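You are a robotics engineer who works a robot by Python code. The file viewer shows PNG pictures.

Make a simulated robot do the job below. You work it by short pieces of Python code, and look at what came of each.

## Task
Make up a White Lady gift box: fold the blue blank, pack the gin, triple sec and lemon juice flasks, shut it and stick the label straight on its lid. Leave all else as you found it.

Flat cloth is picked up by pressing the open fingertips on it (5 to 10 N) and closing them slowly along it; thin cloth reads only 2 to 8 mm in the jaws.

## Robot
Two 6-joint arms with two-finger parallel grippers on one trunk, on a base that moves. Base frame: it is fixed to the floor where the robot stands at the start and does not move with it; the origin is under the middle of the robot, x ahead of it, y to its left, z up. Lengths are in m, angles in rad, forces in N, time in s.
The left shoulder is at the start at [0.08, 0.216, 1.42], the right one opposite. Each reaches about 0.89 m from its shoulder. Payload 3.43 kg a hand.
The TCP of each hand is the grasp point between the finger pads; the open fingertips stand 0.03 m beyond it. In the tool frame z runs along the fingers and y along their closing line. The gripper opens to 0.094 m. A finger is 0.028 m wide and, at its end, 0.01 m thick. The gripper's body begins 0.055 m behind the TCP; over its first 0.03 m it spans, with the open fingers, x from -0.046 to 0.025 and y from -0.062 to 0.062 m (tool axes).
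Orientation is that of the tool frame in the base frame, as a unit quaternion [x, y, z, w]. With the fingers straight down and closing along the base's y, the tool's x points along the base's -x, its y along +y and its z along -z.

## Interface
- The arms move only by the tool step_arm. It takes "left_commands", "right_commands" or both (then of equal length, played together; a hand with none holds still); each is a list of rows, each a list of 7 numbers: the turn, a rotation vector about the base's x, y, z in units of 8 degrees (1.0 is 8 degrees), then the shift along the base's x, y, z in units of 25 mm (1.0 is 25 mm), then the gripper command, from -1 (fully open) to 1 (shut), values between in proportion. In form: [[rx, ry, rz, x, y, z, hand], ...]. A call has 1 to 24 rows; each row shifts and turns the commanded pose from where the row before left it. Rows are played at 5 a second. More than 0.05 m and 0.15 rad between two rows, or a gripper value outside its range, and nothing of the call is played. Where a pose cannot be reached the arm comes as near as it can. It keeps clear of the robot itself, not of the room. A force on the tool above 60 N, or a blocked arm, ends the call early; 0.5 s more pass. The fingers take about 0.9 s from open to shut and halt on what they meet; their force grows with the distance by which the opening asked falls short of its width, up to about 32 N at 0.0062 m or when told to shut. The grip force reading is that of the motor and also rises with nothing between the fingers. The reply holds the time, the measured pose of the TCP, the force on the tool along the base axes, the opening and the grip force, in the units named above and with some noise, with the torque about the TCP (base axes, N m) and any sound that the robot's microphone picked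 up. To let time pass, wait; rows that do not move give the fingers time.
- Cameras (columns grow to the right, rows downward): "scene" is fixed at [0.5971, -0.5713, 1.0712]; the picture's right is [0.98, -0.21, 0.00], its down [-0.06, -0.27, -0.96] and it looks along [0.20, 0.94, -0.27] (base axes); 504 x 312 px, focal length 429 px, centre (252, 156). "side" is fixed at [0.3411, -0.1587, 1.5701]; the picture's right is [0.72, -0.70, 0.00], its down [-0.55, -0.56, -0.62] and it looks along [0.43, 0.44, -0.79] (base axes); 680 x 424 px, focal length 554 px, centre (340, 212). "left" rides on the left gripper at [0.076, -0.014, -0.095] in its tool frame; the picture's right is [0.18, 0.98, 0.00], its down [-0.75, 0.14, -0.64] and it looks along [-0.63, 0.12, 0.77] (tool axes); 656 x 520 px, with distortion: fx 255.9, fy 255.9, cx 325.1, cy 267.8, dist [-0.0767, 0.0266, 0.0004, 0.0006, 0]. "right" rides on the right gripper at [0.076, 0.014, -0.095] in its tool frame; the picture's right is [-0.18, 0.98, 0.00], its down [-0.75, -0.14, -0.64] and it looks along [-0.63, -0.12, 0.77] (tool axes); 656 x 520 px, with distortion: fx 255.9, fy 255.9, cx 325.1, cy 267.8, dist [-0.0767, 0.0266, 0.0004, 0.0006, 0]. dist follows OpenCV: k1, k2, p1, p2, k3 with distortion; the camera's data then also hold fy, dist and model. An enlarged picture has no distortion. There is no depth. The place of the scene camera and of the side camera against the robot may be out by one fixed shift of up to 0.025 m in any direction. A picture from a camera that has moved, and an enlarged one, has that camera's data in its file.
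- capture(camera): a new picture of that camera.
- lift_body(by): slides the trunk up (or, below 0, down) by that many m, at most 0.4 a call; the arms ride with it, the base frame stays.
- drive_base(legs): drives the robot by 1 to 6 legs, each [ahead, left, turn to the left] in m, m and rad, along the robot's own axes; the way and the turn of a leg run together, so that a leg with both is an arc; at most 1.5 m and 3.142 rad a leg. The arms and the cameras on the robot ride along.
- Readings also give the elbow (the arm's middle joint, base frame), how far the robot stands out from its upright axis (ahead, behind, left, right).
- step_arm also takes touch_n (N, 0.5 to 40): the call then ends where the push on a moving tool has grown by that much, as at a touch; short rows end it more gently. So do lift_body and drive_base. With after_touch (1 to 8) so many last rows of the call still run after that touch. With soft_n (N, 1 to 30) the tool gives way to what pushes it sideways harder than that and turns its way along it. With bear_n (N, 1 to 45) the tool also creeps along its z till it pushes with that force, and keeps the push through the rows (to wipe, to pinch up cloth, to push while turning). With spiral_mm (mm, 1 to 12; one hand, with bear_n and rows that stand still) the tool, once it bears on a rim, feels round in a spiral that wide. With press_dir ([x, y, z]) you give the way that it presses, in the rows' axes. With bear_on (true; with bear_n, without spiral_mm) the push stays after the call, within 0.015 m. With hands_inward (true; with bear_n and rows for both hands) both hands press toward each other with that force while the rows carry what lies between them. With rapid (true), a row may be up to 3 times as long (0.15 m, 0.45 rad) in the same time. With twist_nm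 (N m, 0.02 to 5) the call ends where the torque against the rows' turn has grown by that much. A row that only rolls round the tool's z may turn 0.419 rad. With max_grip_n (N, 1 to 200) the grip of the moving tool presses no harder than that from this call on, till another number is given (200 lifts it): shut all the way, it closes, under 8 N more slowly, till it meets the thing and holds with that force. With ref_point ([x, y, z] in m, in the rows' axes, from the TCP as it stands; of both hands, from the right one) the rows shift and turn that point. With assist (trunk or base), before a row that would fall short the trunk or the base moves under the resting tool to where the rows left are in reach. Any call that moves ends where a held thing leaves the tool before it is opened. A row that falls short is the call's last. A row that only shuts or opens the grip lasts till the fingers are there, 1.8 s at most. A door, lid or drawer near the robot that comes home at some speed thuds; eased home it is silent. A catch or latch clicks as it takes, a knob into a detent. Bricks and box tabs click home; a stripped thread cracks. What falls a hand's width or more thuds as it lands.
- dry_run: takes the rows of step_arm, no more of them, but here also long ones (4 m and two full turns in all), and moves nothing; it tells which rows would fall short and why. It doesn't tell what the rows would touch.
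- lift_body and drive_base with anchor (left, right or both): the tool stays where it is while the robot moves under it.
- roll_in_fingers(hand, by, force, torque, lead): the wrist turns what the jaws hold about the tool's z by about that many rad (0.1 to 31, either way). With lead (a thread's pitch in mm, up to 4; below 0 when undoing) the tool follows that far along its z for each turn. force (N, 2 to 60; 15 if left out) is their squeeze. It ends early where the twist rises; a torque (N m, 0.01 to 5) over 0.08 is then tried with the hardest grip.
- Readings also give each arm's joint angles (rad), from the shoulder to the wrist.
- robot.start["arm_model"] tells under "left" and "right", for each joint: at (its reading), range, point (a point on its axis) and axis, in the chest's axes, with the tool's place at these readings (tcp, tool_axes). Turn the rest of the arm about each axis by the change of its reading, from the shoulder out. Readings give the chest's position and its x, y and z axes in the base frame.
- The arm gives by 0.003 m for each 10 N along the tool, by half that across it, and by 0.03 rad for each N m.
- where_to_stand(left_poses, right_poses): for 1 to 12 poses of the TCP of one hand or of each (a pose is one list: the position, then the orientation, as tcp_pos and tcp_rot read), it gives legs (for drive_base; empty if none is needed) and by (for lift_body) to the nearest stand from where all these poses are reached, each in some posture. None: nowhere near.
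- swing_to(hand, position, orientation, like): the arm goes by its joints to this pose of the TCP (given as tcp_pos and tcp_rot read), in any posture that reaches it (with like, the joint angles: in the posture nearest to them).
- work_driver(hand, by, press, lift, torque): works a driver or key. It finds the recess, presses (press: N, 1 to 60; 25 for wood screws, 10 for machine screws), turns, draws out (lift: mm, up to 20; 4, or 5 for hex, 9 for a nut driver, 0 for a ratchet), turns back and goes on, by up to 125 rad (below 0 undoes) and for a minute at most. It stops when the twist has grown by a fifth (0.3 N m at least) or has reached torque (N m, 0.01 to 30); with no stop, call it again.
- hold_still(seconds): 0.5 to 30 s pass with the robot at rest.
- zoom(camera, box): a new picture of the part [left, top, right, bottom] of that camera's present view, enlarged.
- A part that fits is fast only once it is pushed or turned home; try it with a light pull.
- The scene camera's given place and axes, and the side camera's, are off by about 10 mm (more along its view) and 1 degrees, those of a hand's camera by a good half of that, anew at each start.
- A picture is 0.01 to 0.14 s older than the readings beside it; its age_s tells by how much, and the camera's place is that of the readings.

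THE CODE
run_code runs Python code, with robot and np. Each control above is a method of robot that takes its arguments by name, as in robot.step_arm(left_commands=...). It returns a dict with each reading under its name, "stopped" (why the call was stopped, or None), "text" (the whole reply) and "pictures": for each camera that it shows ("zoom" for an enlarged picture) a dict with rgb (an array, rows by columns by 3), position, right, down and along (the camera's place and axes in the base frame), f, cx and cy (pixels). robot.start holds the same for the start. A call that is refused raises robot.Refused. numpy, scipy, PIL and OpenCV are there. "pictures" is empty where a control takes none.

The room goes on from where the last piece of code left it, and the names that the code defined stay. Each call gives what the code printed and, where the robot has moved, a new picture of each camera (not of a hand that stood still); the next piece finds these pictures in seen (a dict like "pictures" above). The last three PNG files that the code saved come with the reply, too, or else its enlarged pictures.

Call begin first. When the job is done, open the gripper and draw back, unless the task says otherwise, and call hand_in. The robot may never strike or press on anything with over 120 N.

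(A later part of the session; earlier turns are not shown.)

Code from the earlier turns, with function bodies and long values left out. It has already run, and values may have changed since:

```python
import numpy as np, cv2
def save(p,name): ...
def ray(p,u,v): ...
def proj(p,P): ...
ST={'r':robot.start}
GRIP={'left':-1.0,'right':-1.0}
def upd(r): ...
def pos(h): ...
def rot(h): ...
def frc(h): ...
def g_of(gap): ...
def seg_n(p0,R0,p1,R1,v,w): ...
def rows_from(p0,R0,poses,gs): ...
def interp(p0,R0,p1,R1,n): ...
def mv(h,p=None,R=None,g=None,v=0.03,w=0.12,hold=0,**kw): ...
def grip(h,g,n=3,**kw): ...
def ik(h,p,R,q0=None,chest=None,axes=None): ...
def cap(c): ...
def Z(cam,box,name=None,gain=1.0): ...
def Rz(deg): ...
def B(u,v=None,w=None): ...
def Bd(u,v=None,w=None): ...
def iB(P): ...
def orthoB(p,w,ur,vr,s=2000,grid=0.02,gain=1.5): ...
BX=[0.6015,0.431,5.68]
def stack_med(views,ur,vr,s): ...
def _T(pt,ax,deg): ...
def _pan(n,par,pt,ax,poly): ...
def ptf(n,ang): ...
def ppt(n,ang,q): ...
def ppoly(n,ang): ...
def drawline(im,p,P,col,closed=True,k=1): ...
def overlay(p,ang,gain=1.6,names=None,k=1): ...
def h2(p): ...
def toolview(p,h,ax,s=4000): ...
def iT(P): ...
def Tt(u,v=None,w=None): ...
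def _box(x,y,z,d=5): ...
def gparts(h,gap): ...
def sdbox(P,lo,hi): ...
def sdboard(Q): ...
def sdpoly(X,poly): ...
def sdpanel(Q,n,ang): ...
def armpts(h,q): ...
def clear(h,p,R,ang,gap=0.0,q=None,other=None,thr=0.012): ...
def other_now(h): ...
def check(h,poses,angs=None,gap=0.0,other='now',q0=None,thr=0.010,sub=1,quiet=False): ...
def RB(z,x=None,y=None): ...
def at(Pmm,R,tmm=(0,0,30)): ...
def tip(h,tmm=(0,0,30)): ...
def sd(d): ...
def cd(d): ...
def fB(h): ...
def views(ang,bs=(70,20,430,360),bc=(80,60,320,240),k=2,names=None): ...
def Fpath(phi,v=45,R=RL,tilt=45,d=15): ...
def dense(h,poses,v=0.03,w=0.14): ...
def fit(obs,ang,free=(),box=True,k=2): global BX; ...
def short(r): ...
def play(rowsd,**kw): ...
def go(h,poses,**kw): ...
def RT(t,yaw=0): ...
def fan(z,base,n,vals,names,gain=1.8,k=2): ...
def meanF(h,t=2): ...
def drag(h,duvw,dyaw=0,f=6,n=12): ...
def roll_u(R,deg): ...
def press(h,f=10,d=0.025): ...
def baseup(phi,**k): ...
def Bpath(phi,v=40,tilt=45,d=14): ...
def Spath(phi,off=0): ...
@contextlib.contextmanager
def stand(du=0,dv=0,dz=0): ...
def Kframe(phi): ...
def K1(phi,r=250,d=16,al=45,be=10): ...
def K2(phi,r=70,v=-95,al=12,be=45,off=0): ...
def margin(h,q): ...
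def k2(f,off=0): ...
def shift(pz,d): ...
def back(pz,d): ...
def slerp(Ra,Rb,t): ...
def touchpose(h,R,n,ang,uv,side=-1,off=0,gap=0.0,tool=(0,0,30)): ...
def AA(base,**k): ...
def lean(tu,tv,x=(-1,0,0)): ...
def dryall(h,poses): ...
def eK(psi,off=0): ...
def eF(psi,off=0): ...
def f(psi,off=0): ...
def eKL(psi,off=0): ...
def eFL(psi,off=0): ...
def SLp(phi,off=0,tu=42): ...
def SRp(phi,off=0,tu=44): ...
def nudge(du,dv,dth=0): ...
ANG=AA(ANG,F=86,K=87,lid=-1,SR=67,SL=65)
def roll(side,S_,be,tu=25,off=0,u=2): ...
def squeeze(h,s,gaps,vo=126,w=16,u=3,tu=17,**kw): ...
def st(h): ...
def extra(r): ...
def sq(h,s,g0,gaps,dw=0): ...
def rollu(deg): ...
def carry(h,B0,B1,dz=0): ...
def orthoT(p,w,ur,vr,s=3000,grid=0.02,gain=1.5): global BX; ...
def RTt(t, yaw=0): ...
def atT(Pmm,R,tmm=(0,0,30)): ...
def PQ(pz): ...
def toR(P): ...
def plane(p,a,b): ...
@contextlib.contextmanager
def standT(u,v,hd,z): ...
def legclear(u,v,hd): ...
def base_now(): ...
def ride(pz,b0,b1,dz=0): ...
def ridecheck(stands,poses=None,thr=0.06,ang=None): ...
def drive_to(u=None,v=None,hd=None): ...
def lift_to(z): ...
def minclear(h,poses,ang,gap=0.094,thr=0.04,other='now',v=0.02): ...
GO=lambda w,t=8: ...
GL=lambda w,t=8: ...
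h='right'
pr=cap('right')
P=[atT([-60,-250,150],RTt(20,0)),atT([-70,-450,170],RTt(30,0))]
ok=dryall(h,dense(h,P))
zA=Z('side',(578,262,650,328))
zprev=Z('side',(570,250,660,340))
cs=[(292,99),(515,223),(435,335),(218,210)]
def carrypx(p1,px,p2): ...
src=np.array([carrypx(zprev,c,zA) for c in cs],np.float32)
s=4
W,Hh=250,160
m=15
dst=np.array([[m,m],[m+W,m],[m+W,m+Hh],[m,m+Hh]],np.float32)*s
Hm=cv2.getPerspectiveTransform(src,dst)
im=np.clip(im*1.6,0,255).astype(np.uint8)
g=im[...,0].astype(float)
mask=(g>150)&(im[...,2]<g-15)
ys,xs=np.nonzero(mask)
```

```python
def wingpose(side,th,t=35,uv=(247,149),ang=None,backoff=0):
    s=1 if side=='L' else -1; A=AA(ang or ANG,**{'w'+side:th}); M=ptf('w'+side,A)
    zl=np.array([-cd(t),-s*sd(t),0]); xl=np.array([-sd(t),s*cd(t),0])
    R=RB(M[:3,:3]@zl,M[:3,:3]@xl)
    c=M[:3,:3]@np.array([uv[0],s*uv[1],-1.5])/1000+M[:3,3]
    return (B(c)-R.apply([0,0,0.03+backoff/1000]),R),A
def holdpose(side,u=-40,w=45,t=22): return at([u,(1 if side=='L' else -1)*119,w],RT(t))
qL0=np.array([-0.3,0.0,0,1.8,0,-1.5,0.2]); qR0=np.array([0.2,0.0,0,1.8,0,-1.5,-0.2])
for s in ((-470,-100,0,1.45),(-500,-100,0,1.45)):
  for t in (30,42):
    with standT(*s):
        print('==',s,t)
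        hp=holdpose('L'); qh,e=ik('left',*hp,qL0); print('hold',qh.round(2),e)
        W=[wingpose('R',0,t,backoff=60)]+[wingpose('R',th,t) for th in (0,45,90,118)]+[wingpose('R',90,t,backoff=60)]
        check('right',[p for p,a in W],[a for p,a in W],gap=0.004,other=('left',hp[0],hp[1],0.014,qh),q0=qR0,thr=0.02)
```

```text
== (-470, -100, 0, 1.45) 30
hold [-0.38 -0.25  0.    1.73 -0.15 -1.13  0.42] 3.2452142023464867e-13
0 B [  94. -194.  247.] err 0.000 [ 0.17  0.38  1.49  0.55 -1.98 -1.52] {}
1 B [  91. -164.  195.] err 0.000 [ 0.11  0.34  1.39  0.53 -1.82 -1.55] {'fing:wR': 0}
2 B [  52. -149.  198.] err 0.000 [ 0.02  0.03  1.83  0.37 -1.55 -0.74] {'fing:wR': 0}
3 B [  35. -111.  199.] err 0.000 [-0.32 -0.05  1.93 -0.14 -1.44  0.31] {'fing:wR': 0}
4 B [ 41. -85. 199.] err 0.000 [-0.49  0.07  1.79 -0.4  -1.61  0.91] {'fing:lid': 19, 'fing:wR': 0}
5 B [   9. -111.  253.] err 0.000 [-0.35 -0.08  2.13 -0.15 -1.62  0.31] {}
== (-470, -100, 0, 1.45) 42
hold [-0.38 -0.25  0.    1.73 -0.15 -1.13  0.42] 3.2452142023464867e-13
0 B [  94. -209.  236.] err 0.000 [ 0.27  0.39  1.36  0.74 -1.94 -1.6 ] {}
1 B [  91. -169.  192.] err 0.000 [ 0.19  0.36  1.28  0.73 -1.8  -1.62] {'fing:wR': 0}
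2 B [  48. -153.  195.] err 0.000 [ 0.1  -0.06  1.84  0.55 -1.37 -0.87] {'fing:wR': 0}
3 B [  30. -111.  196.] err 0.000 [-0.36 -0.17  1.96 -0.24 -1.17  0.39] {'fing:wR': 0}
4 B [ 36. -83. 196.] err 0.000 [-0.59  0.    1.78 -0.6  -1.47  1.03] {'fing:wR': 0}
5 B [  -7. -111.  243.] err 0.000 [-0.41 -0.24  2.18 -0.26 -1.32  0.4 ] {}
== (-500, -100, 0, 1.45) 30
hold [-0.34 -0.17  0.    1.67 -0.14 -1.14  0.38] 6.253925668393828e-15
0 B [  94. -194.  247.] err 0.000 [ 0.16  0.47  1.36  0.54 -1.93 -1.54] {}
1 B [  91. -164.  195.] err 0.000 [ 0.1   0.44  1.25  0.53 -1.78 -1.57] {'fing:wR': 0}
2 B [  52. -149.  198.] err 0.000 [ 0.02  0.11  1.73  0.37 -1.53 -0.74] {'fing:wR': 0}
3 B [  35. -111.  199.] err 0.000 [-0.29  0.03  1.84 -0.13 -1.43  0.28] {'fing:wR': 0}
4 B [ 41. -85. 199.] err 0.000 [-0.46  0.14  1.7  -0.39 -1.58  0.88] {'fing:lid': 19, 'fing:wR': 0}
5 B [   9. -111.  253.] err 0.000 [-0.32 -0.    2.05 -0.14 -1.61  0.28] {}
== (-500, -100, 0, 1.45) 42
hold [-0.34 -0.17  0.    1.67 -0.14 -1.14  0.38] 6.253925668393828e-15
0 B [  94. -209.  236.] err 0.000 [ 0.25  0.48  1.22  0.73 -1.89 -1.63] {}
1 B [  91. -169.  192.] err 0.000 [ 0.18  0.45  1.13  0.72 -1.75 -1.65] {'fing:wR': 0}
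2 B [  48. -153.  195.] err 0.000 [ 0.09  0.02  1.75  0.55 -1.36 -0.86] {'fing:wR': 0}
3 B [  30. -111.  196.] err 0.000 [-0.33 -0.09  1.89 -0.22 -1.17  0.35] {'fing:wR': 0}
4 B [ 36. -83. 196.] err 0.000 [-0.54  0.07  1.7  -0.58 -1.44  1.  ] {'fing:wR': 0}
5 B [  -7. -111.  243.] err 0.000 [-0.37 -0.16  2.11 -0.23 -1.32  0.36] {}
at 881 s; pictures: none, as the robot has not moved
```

```python
ridecheck([(-462,-210,0,1.46),(-480,-100,0,1.46)])
lift_to(1.46); drive_to(-480,-100)
GRIP['left']=g_of(0.036)
hp=holdpose('L'); P=[shift(hp,(0,0,75)),hp]
o=minclear('left',P,ANG,gap=0.036,thr=0.015); ok=dryall('left',dense('left',P)); assert ok
go('left',P[:1],v=0.03,hold=3); go('left',P[1:],v=0.015,hold=1); st('left')
grip('left',1,6,max_grip_n=25); st('left')
h='right'; GRIP[h]=g_of(0.03)
P=[at([-20,-290,260],RT(30,40)),wingpose('R',0,33,backoff=110)[0],wingpose('R',0,33,backoff=60)[0]]
o=minclear(h,P,ANG,gap=0.03,thr=0.03); ok=dryall(h,dense(h,P))
if ok:
    go(h,P,v=0.03,hold=2)
    pr=cap('right'); save(overlay(pr,ANG,k=2,gain=2,names=['lid','wR','tuck','K','SR']),'l.png')
```

```text
(-462, -210, 0, 1.46) {'left': array([-72.,  80., 290.]), 'right': array([ -82., -451.,  257.])} {}
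(-480, -100, 0, 1.46) {'left': array([-90., 190., 290.]), 'right': array([-100., -341.,  257.])} {}
chest [0.1602, 0.1785, 1.4591] None []
base [-477.1  -98.7   -0. ] None []
maxerr 0.0000 {'fing:eFL': (11, 14), 'fing:SL': (12, 13), 'fing:TL': (14, 13), 'fing:IL': (11, 13), 'fing:F': (13, 15)}
every row is in reach
gap 0.0356 gf 0.0 [-39.2 117.1  44.1] [-0.8 -0.1 -1. ] other [-0.1  0.3  0.8] []
gap 0.0133 gf 23.8 [-39.2 118.3  44.4] [-0.5  0.4  1.2] other [ 0.3  0.5 -0.1] []
maxerr 0.0102 {'fing:wR': (27, 19)}
right hand would fall short: row 12, 13 (row 12: joint 5 at its end (1 is at the shoulder); short by 0.02 m and 0.122 rad; another posture of the arm reaches the last pose; with assist the robot looks for a place from which the rows are in reach)
at 890 s; pictures: scene, right, left, side
```

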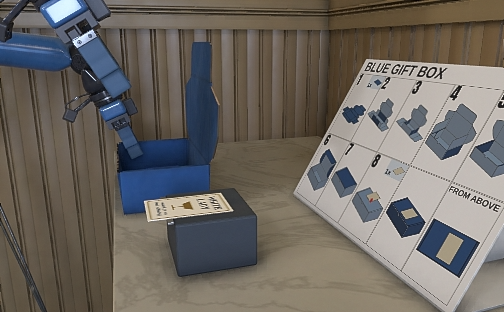

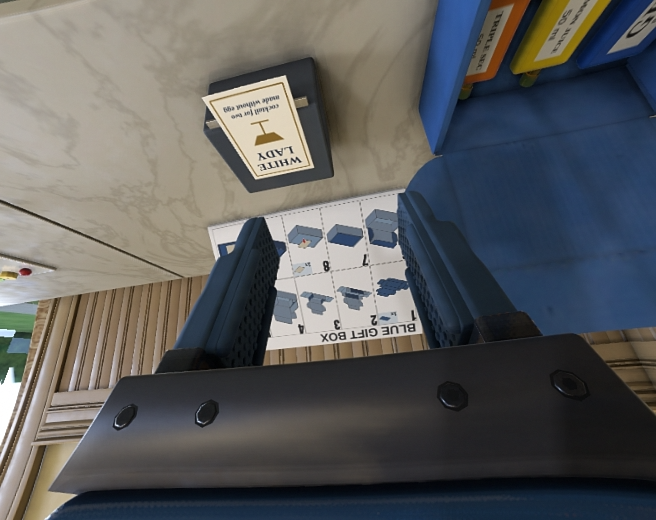

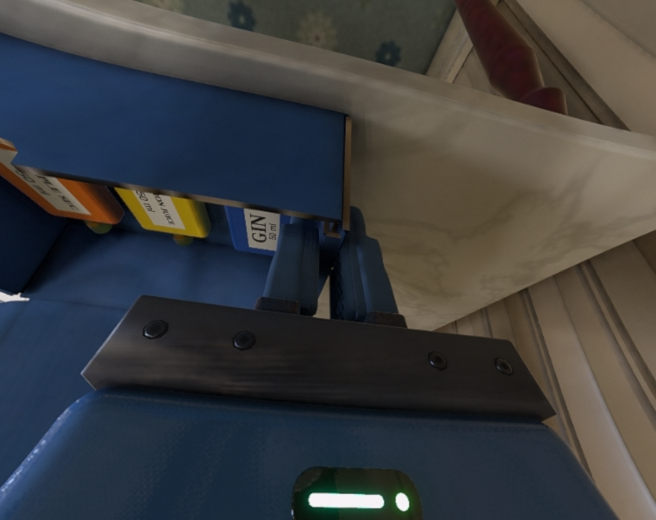

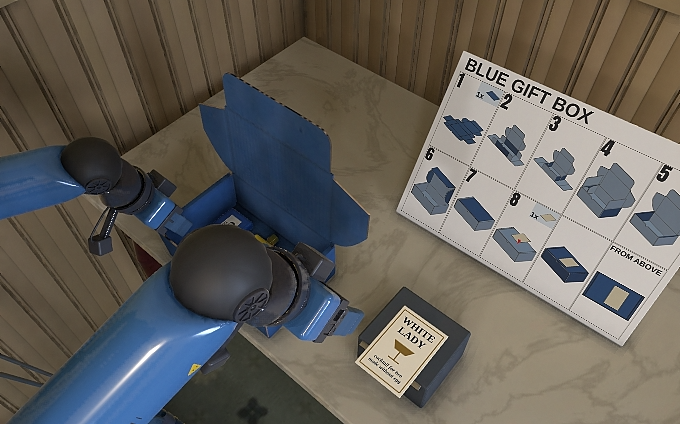

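```python
w0=wingpose('R',0,33)[0]
P=[at([0,-270,200],RT(30,40)),shift(w0,(0,-90,15)),shift(w0,(0,-55,15))]
o=minclear(h,P,ANG,gap=0.03,thr=0.03); ok=dryall(h,dense(h,P))
if ok:
    go(h,P,v=0.03,hold=2)
    pr=cap('right'); save(overlay(pr,ANG,k=2,gain=2,names=['lid','wR','tuck','K','SR']),'l.png')
```

```text
maxerr 0.0000 {'fing:wR': (19, 18)}
every row is in reach
at 894 s; pictures: scene, right, side, l.png
```

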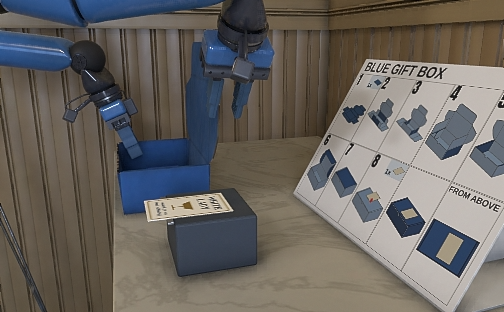

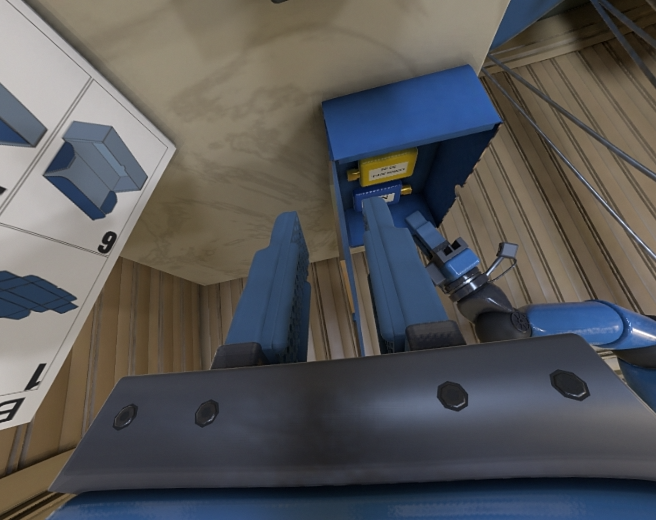

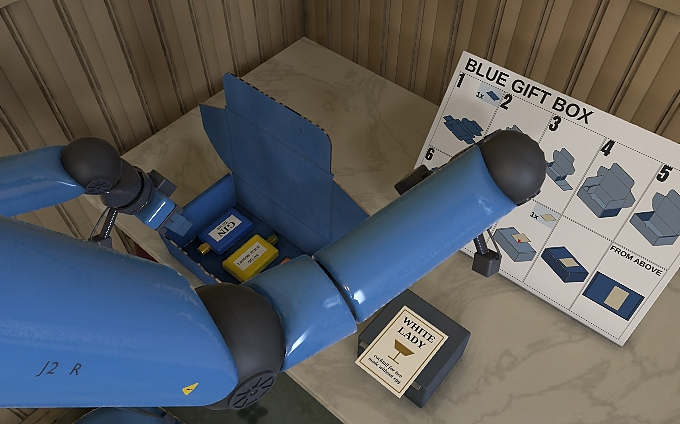

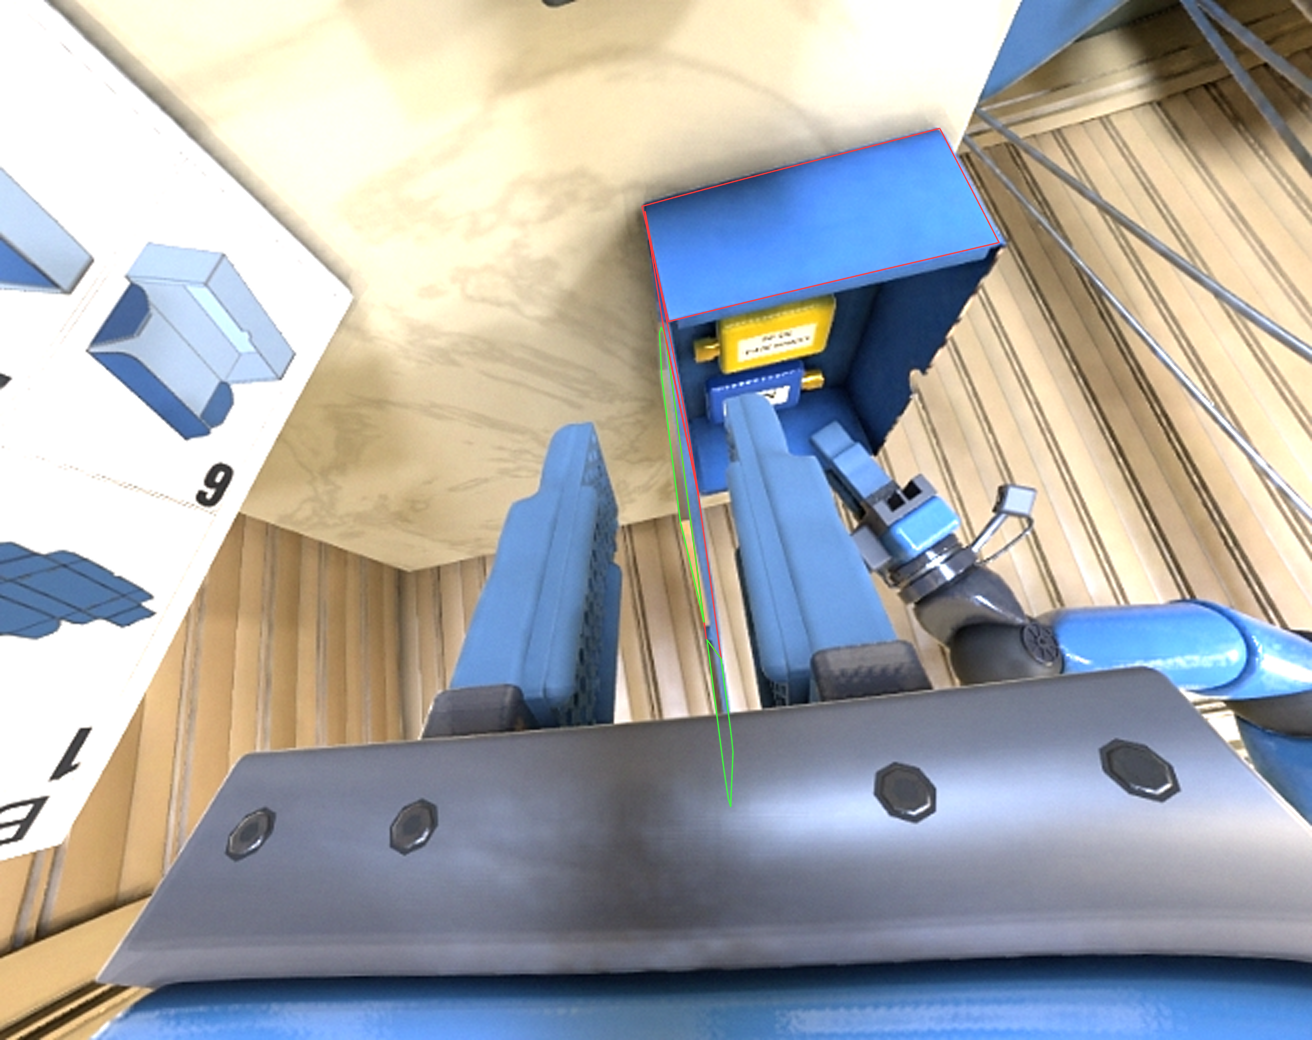

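```python
def follow(h,p0,poses,v=0.01,w=0.1,hold=0,**kw):
    ps=[]; a,A=p0
    for p,R in poses:
        p=np.array(p,float); ps+=interp(a,A,p,R,seg_n(a,A,p,R,v,w)); a,A=p,R
    ps+=[(a,A)]*hold
    return play({h:rows_from(p0[0],p0[1],ps,[GRIP[h]]*len(ps))},**kw)
def perr(h,pz): return (iB(pos(h))-iB(pz[0])).round(4)*1000, np.degrees(Rz(-BX[2]).apply((rot(h)*pz[1].inv()).as_rotvec())).round(1)
def tq(h): return Rz(-BX[2]).apply(ST['r'][h+'_ft_torque']).round(2)
go(h,[w0],v=0.01,hold=2); print(perr(h,w0))
grip(h,1,6,max_grip_n=20); st(h)
th=0
for nxt in (20,45,70,90):
    r=follow(h,wingpose('R',th,33)[0],[wingpose('R',x,33)[0] for x in np.linspace(th,nxt,6)[1:]],hold=2); th=nxt
    print(th,perr(h,wingpose('R',th,33)[0]),tq(h),end=' '); st(h)
    if short(r) or np.linalg.norm(frc(h))>20: break
a,b=views(AA(ANG,wR=th),bs=(100,20,460,360))
```

```text
(array([-0. ,  0.9, -0.8]), array([-0.1,  0.2,  0. ]))
gap 0.0063 gf 24.8 [  89.3 -148.1  169. ] [-0.5  0.   0. ] other [0.8 0.4 1.6] []
20 (array([-1.1, -0.1,  0.9]), array([ 0.2, -0.1, -0.2])) [-0.19  0.05  0.09] gap 0.0064 gf 24.1 [  74.4 -147.1  171.5] [-0.3  0.7  0.4] other [-0.1  0.5  0. ] []
45 (array([-2.2,  0.4,  1. ]), array([ 0.2, -0.3, -0.1])) [-0.08  0.02  0.11] gap 0.0064 gf 24.6 [  58.7 -138.1  172.6] [-0.9  0.7  1.2] other [0.  0.4 0.9] []
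70 (array([-0.4,  0.9, -0.4]), array([-0.2, -0.4, -0.1])) [ 0.09 -0.14 -0.01] gap 0.0064 gf 24.3 [  50.8 -123.6  171.9] [ 1.3 -1.8  0.2] other [-1.2  0.8  1.1] []
90 (array([-0.9, -0.4, -0.3]), array([-0.3, -0.3, -0.2])) [ 0.01 -0.    0.04] gap 0.0064 gf 24.9 [  47.4 -111.6  172.2] [ 0.9  0.  -1.2] other [-0.4  0.9 -0.6] []
at 905 s; pictures: scene, right, side, o0.png, o1.png
```

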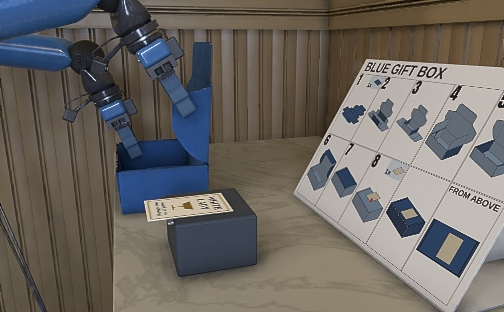

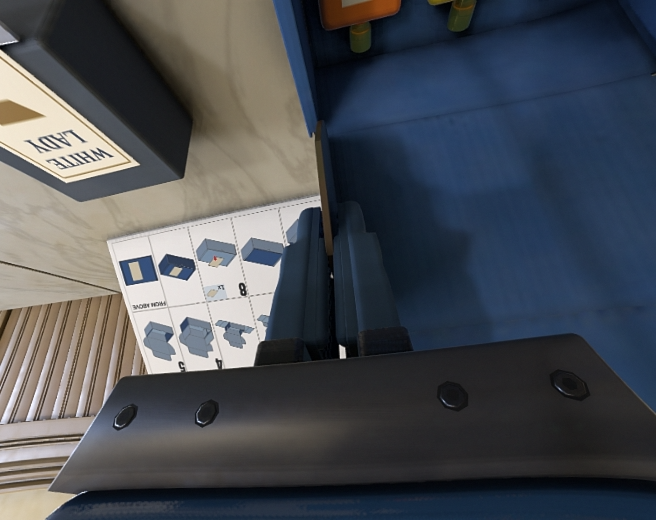

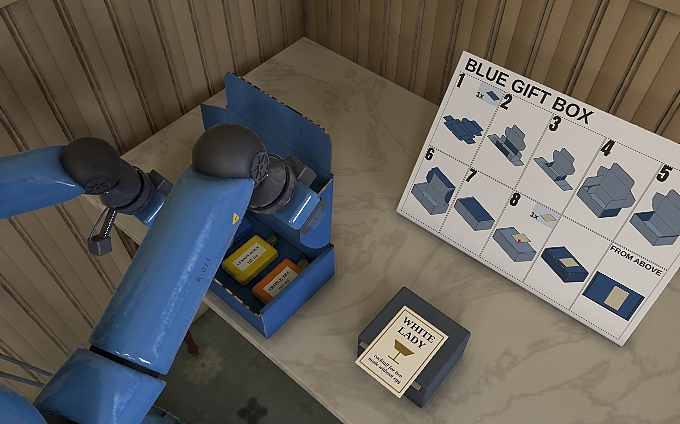

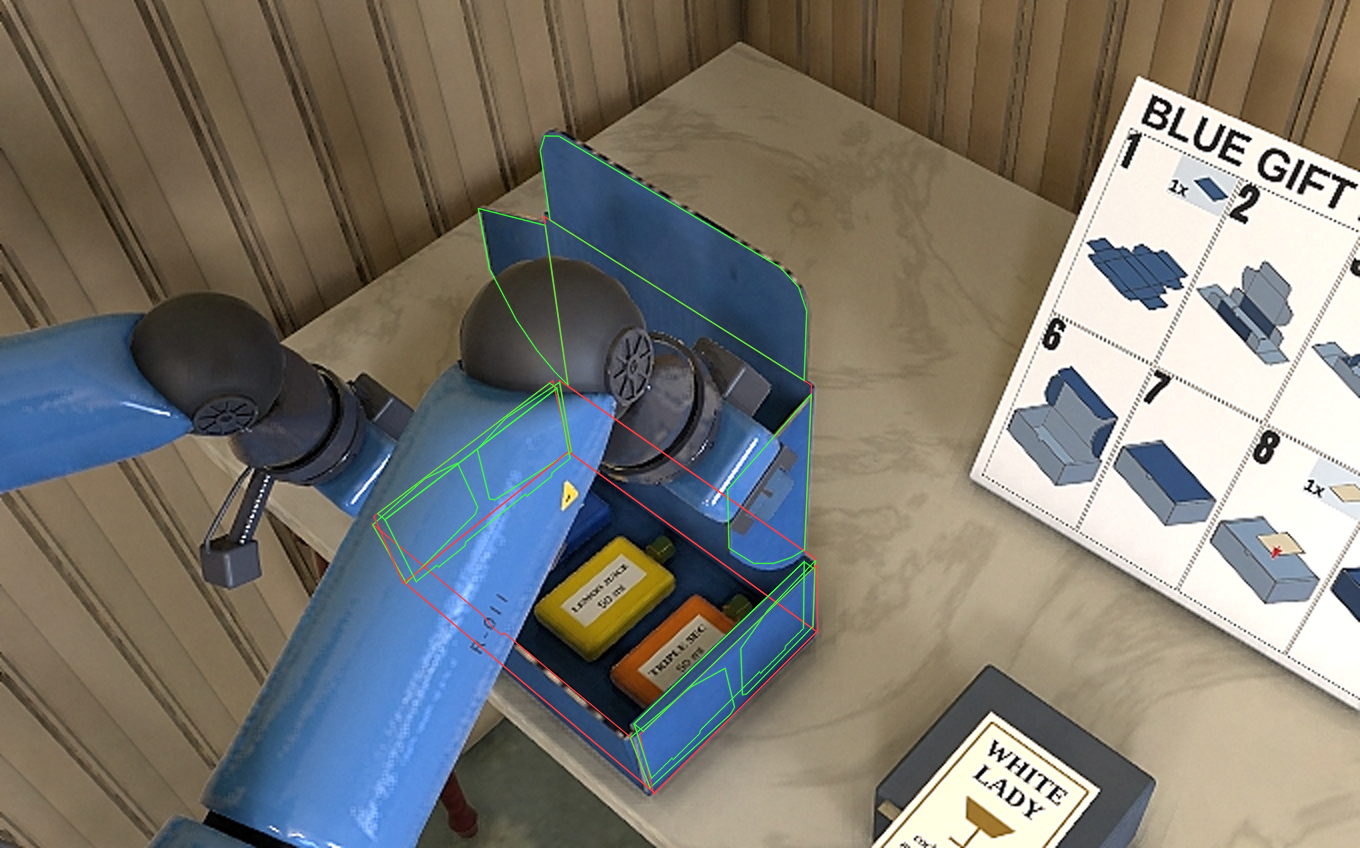

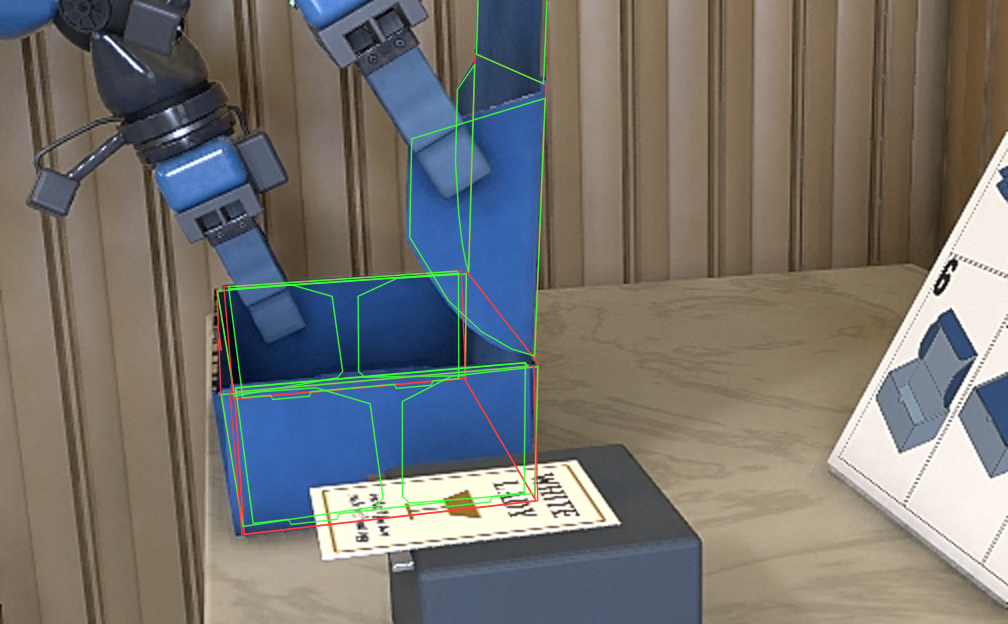

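```python
def wturn(h,side,a,b,t=33,hold=2):
    r=follow(h,wingpose(side,a,t)[0],[wingpose(side,x,t)[0] for x in np.linspace(a,b,max(3,int(abs(b-a)/4)+1))[1:]],hold=hold)
    print(b,perr(h,wingpose(side,b,t)[0]),tq(h),end=' '); st(h)
    assert not short(r)
wturn(h,'R',90,118)
upd(robot.hold_still(seconds=13)); print(tq(h)); st(h)
wturn(h,'R',118,90)
grip(h,g_of(0.03),5,max_grip_n=200)
pr=cap('right'); save(overlay(pr,AA(ANG,wR=90),k=2,gain=2,names=['lid','wR','K','SR','IR']),'l.png')
z=Z('right',(270,60,390,280),'z1.png',gain=2.5)
```

```text
118 (array([-1.6,  0. ,  0.3]), array([-0.2, -0.5, -0.1])) [-0.01 -0.03  0.04] gap 0.0064 gf 25.0 [ 50.6 -92.3 172.6] [ 1.1 -0.9 -0.5] other [-1.3  1.4  0.6] []
[-0.07 -0.04  0.07]
gap 0.0063 gf 24.9 [ 50.7 -92.2 172.6] [ 1.2 -0.9 -0.6] other [-0.1  0.1  0.3] []
90 (array([-0.8,  2.4,  0. ]), array([-0.1, -0.5, -0.4])) [ 0.02 -0.06  0.02] gap 0.0063 gf 24.6 [  47.5 -108.7  172.6] [ 0.8  0.4 -0.9] other [-1.8 -0.2  0.6] []
at 923 s; pictures: scene, right, side, l.png, z1.png
```

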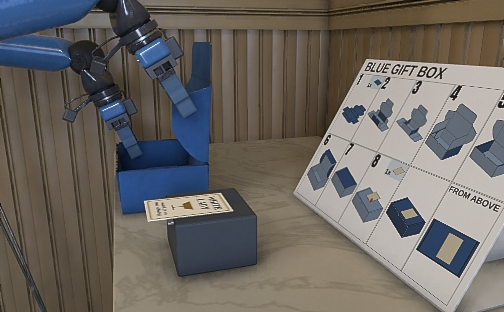

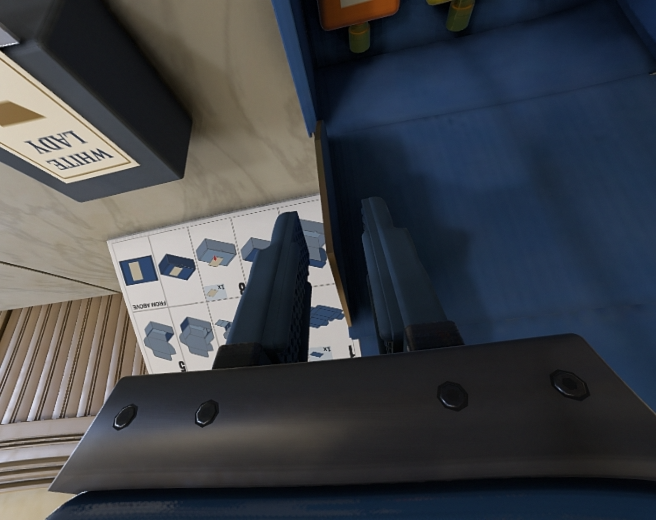

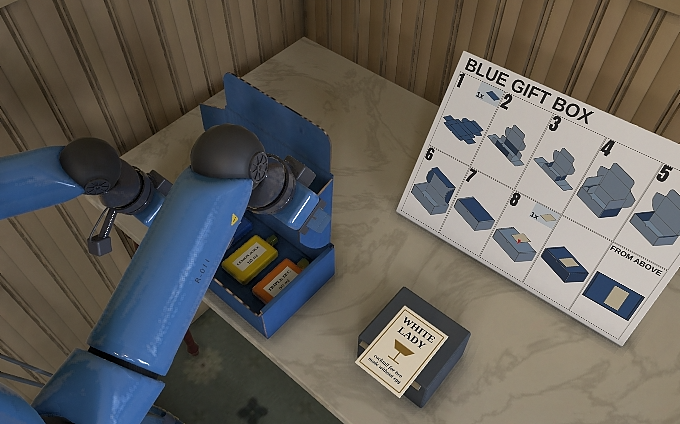

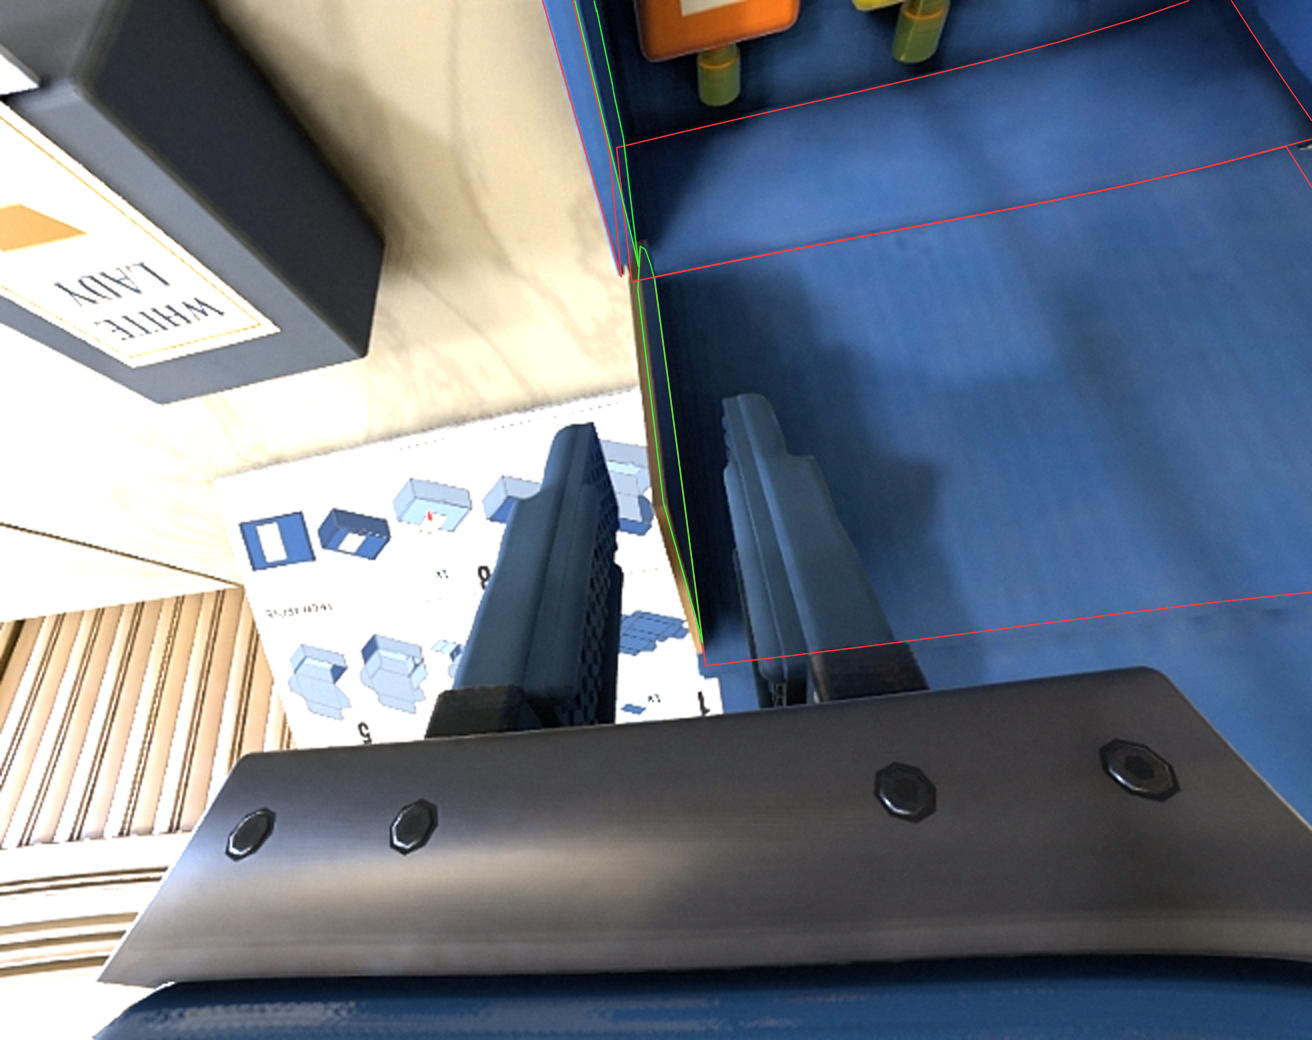

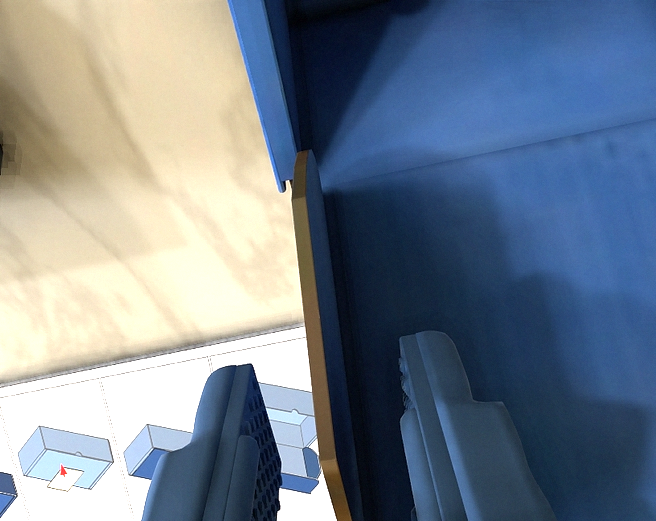

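```python
ANG['wR']=90
P=[wingpose('R',90,33,backoff=60)[0],at([-60,-190,190],RT(30))]
ok=dryall(h,dense(h,P)); assert ok
go(h,P,v=0.02)
grip('left',g_of(0.036),4,max_grip_n=200)
P=[shift(holdpose('L'),(0,0,70)),at([0,230,170],RT(30,-40))]
ok=dryall('left',dense('left',P)); assert ok
go('left',P,v=0.02,hold=1)
a,b=views(ANG,bs=(100,20,460,360))
```

```text
every row is in reach
every row is in reach
at 930 s; pictures: scene, right, left, side, o0.png, o1.png
```

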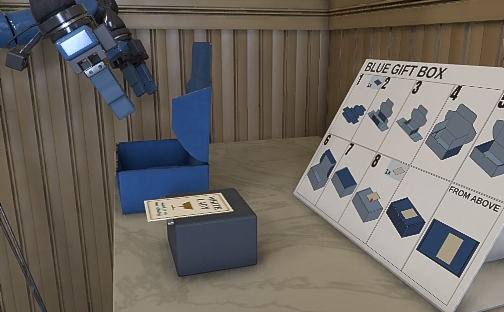

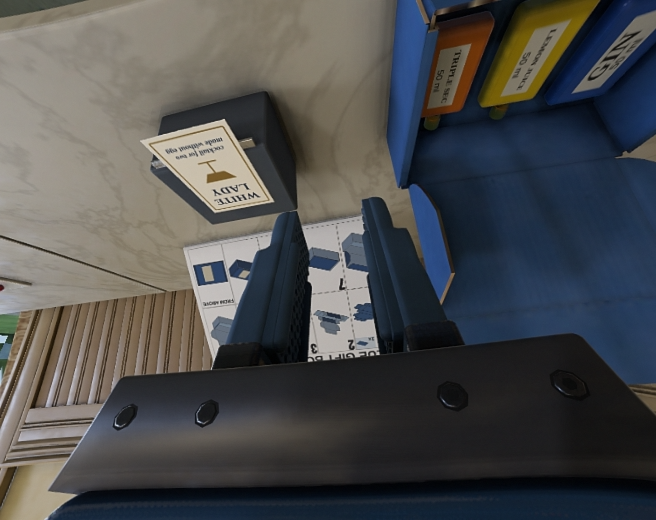

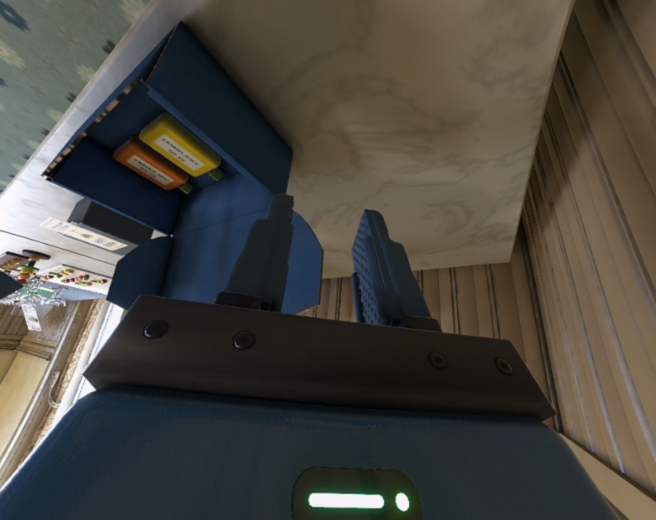

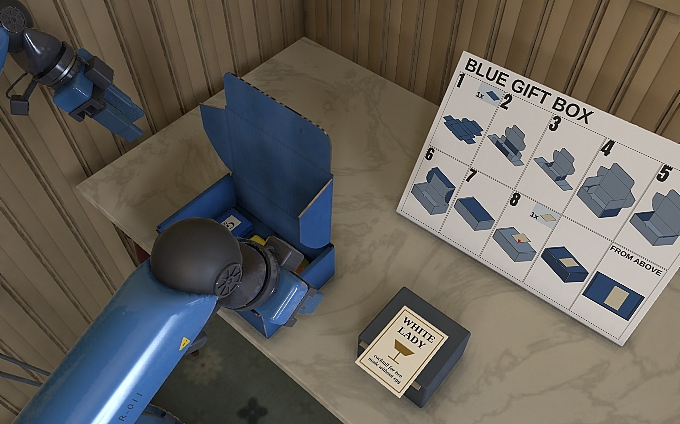

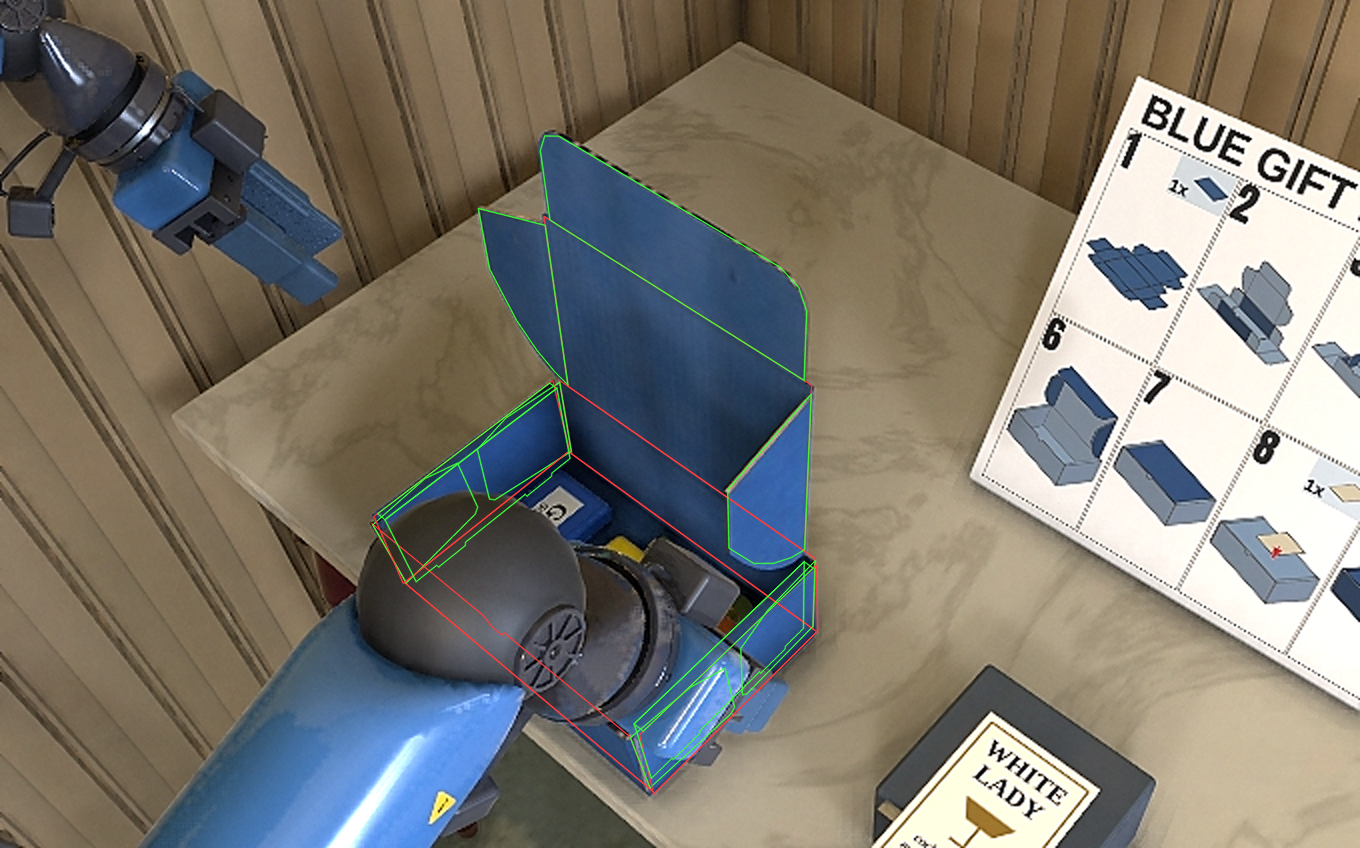

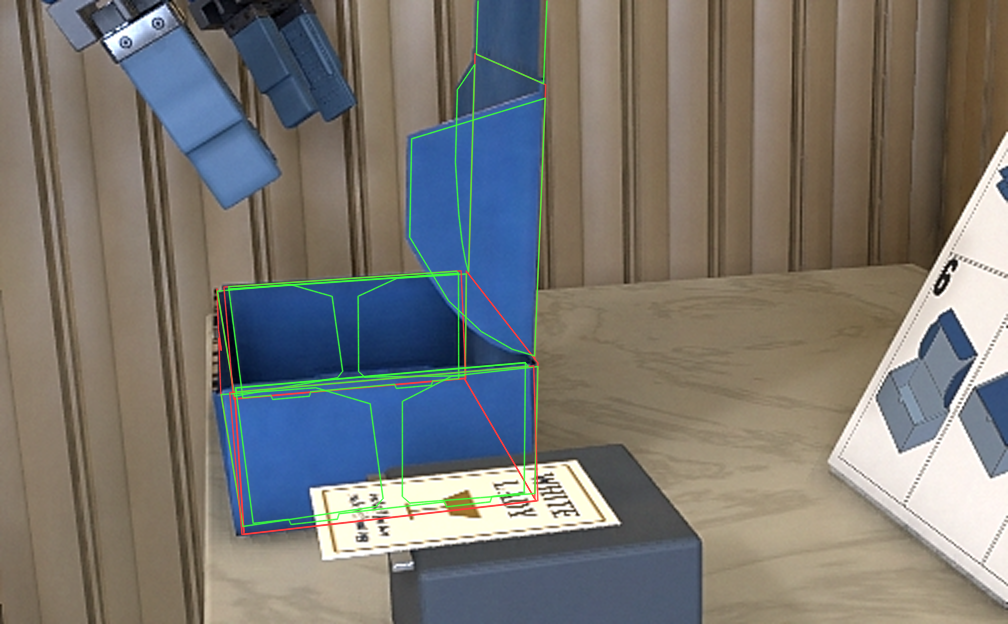

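```python
nudge(-1.2,0,-0.3)
GRIP['right']=g_of(0.036)
hp=holdpose('R',u=-38); P=[shift(hp,(0,0,75)),hp]
o=minclear('right',P,ANG,gap=0.036,thr=0.03); ok=dryall('right',dense('right',P)); assert ok
go('right',P[:1],v=0.03,hold=3); go('right',P[1:],v=0.015,hold=1); st('right')
grip('right',1,6,max_grip_n=25); st('right')
h='left'; GRIP[h]=g_of(0.03)
w0=wingpose('L',0,33)[0]
P=[shift(w0,(-30,70,15)),shift(w0,(0,55,15))]
o=minclear(h,P,ANG,gap=0.03,thr=0.05); ok=dryall(h,dense(h,P+[w0]+[wingpose('L',x,33)[0] for x in (30,60,90,118)]))
W=[wingpose('L',th,33) for th in (0,45,90,118)]
check(h,[p for p,a in W],[a for p,a in W],gap=0.004,thr=0.03)
if ok:
    go(h,P,v=0.03,hold=2)
    pl=cap('left'); save(overlay(pl,ANG,k=2,gain=2,names=['lid','wL','tuck','K','SL','wR']),'l.png')
```

```text
maxerr 0.0000 {'fing:eFR': (11, 8), 'fing:SR': (12, 7), 'fing:TR': (14, 7), 'fing:IR': (11, 7), 'fing:F': (15, 9)}
every row is in reach
gap 0.0352 gf 0.1 [ -38.5 -119.2   43.3] [ 0.6 -1.  -0.7] other [-0.2 -0.4  0.1] []
gap 0.0133 gf 22.9 [ -38.3 -117.7   43.5] [0.3 0.2 0.4] other [ 0.6 -0.4  0.8] []
maxerr 0.0000 {'wrist:wall': (26, 7), 'arm:wall': (19, 7), 'cam:wall': (28, 7), 'fing:wL': (19, 10)}
every row is in reach
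0 B [ 91. 165. 195.] err 0.000 [ 0.12  0.37  1.29  0.58 -1.78 -1.59] {'fing:lid': 28, 'fing:wL': 0}
1 B [ 51. 150. 197.] err 0.000 [ 0.03  0.03  1.78  0.41 -1.47 -0.78] {'fing:lid': 28, 'fing:wL': 0}
2 B [ 34. 111. 199.] err 0.000 [-0.33 -0.06  1.89 -0.16 -1.35  0.32] {'fing:lid': 28, 'fing:wL': 0}
3 B [ 39.  85. 198.] err 0.000 [-0.51  0.07  1.74 -0.44 -1.54  0.94] {'fing:lid': 20, 'fing:wL': 0}
at 938 s; pictures: scene, right, left, side, l.png
```

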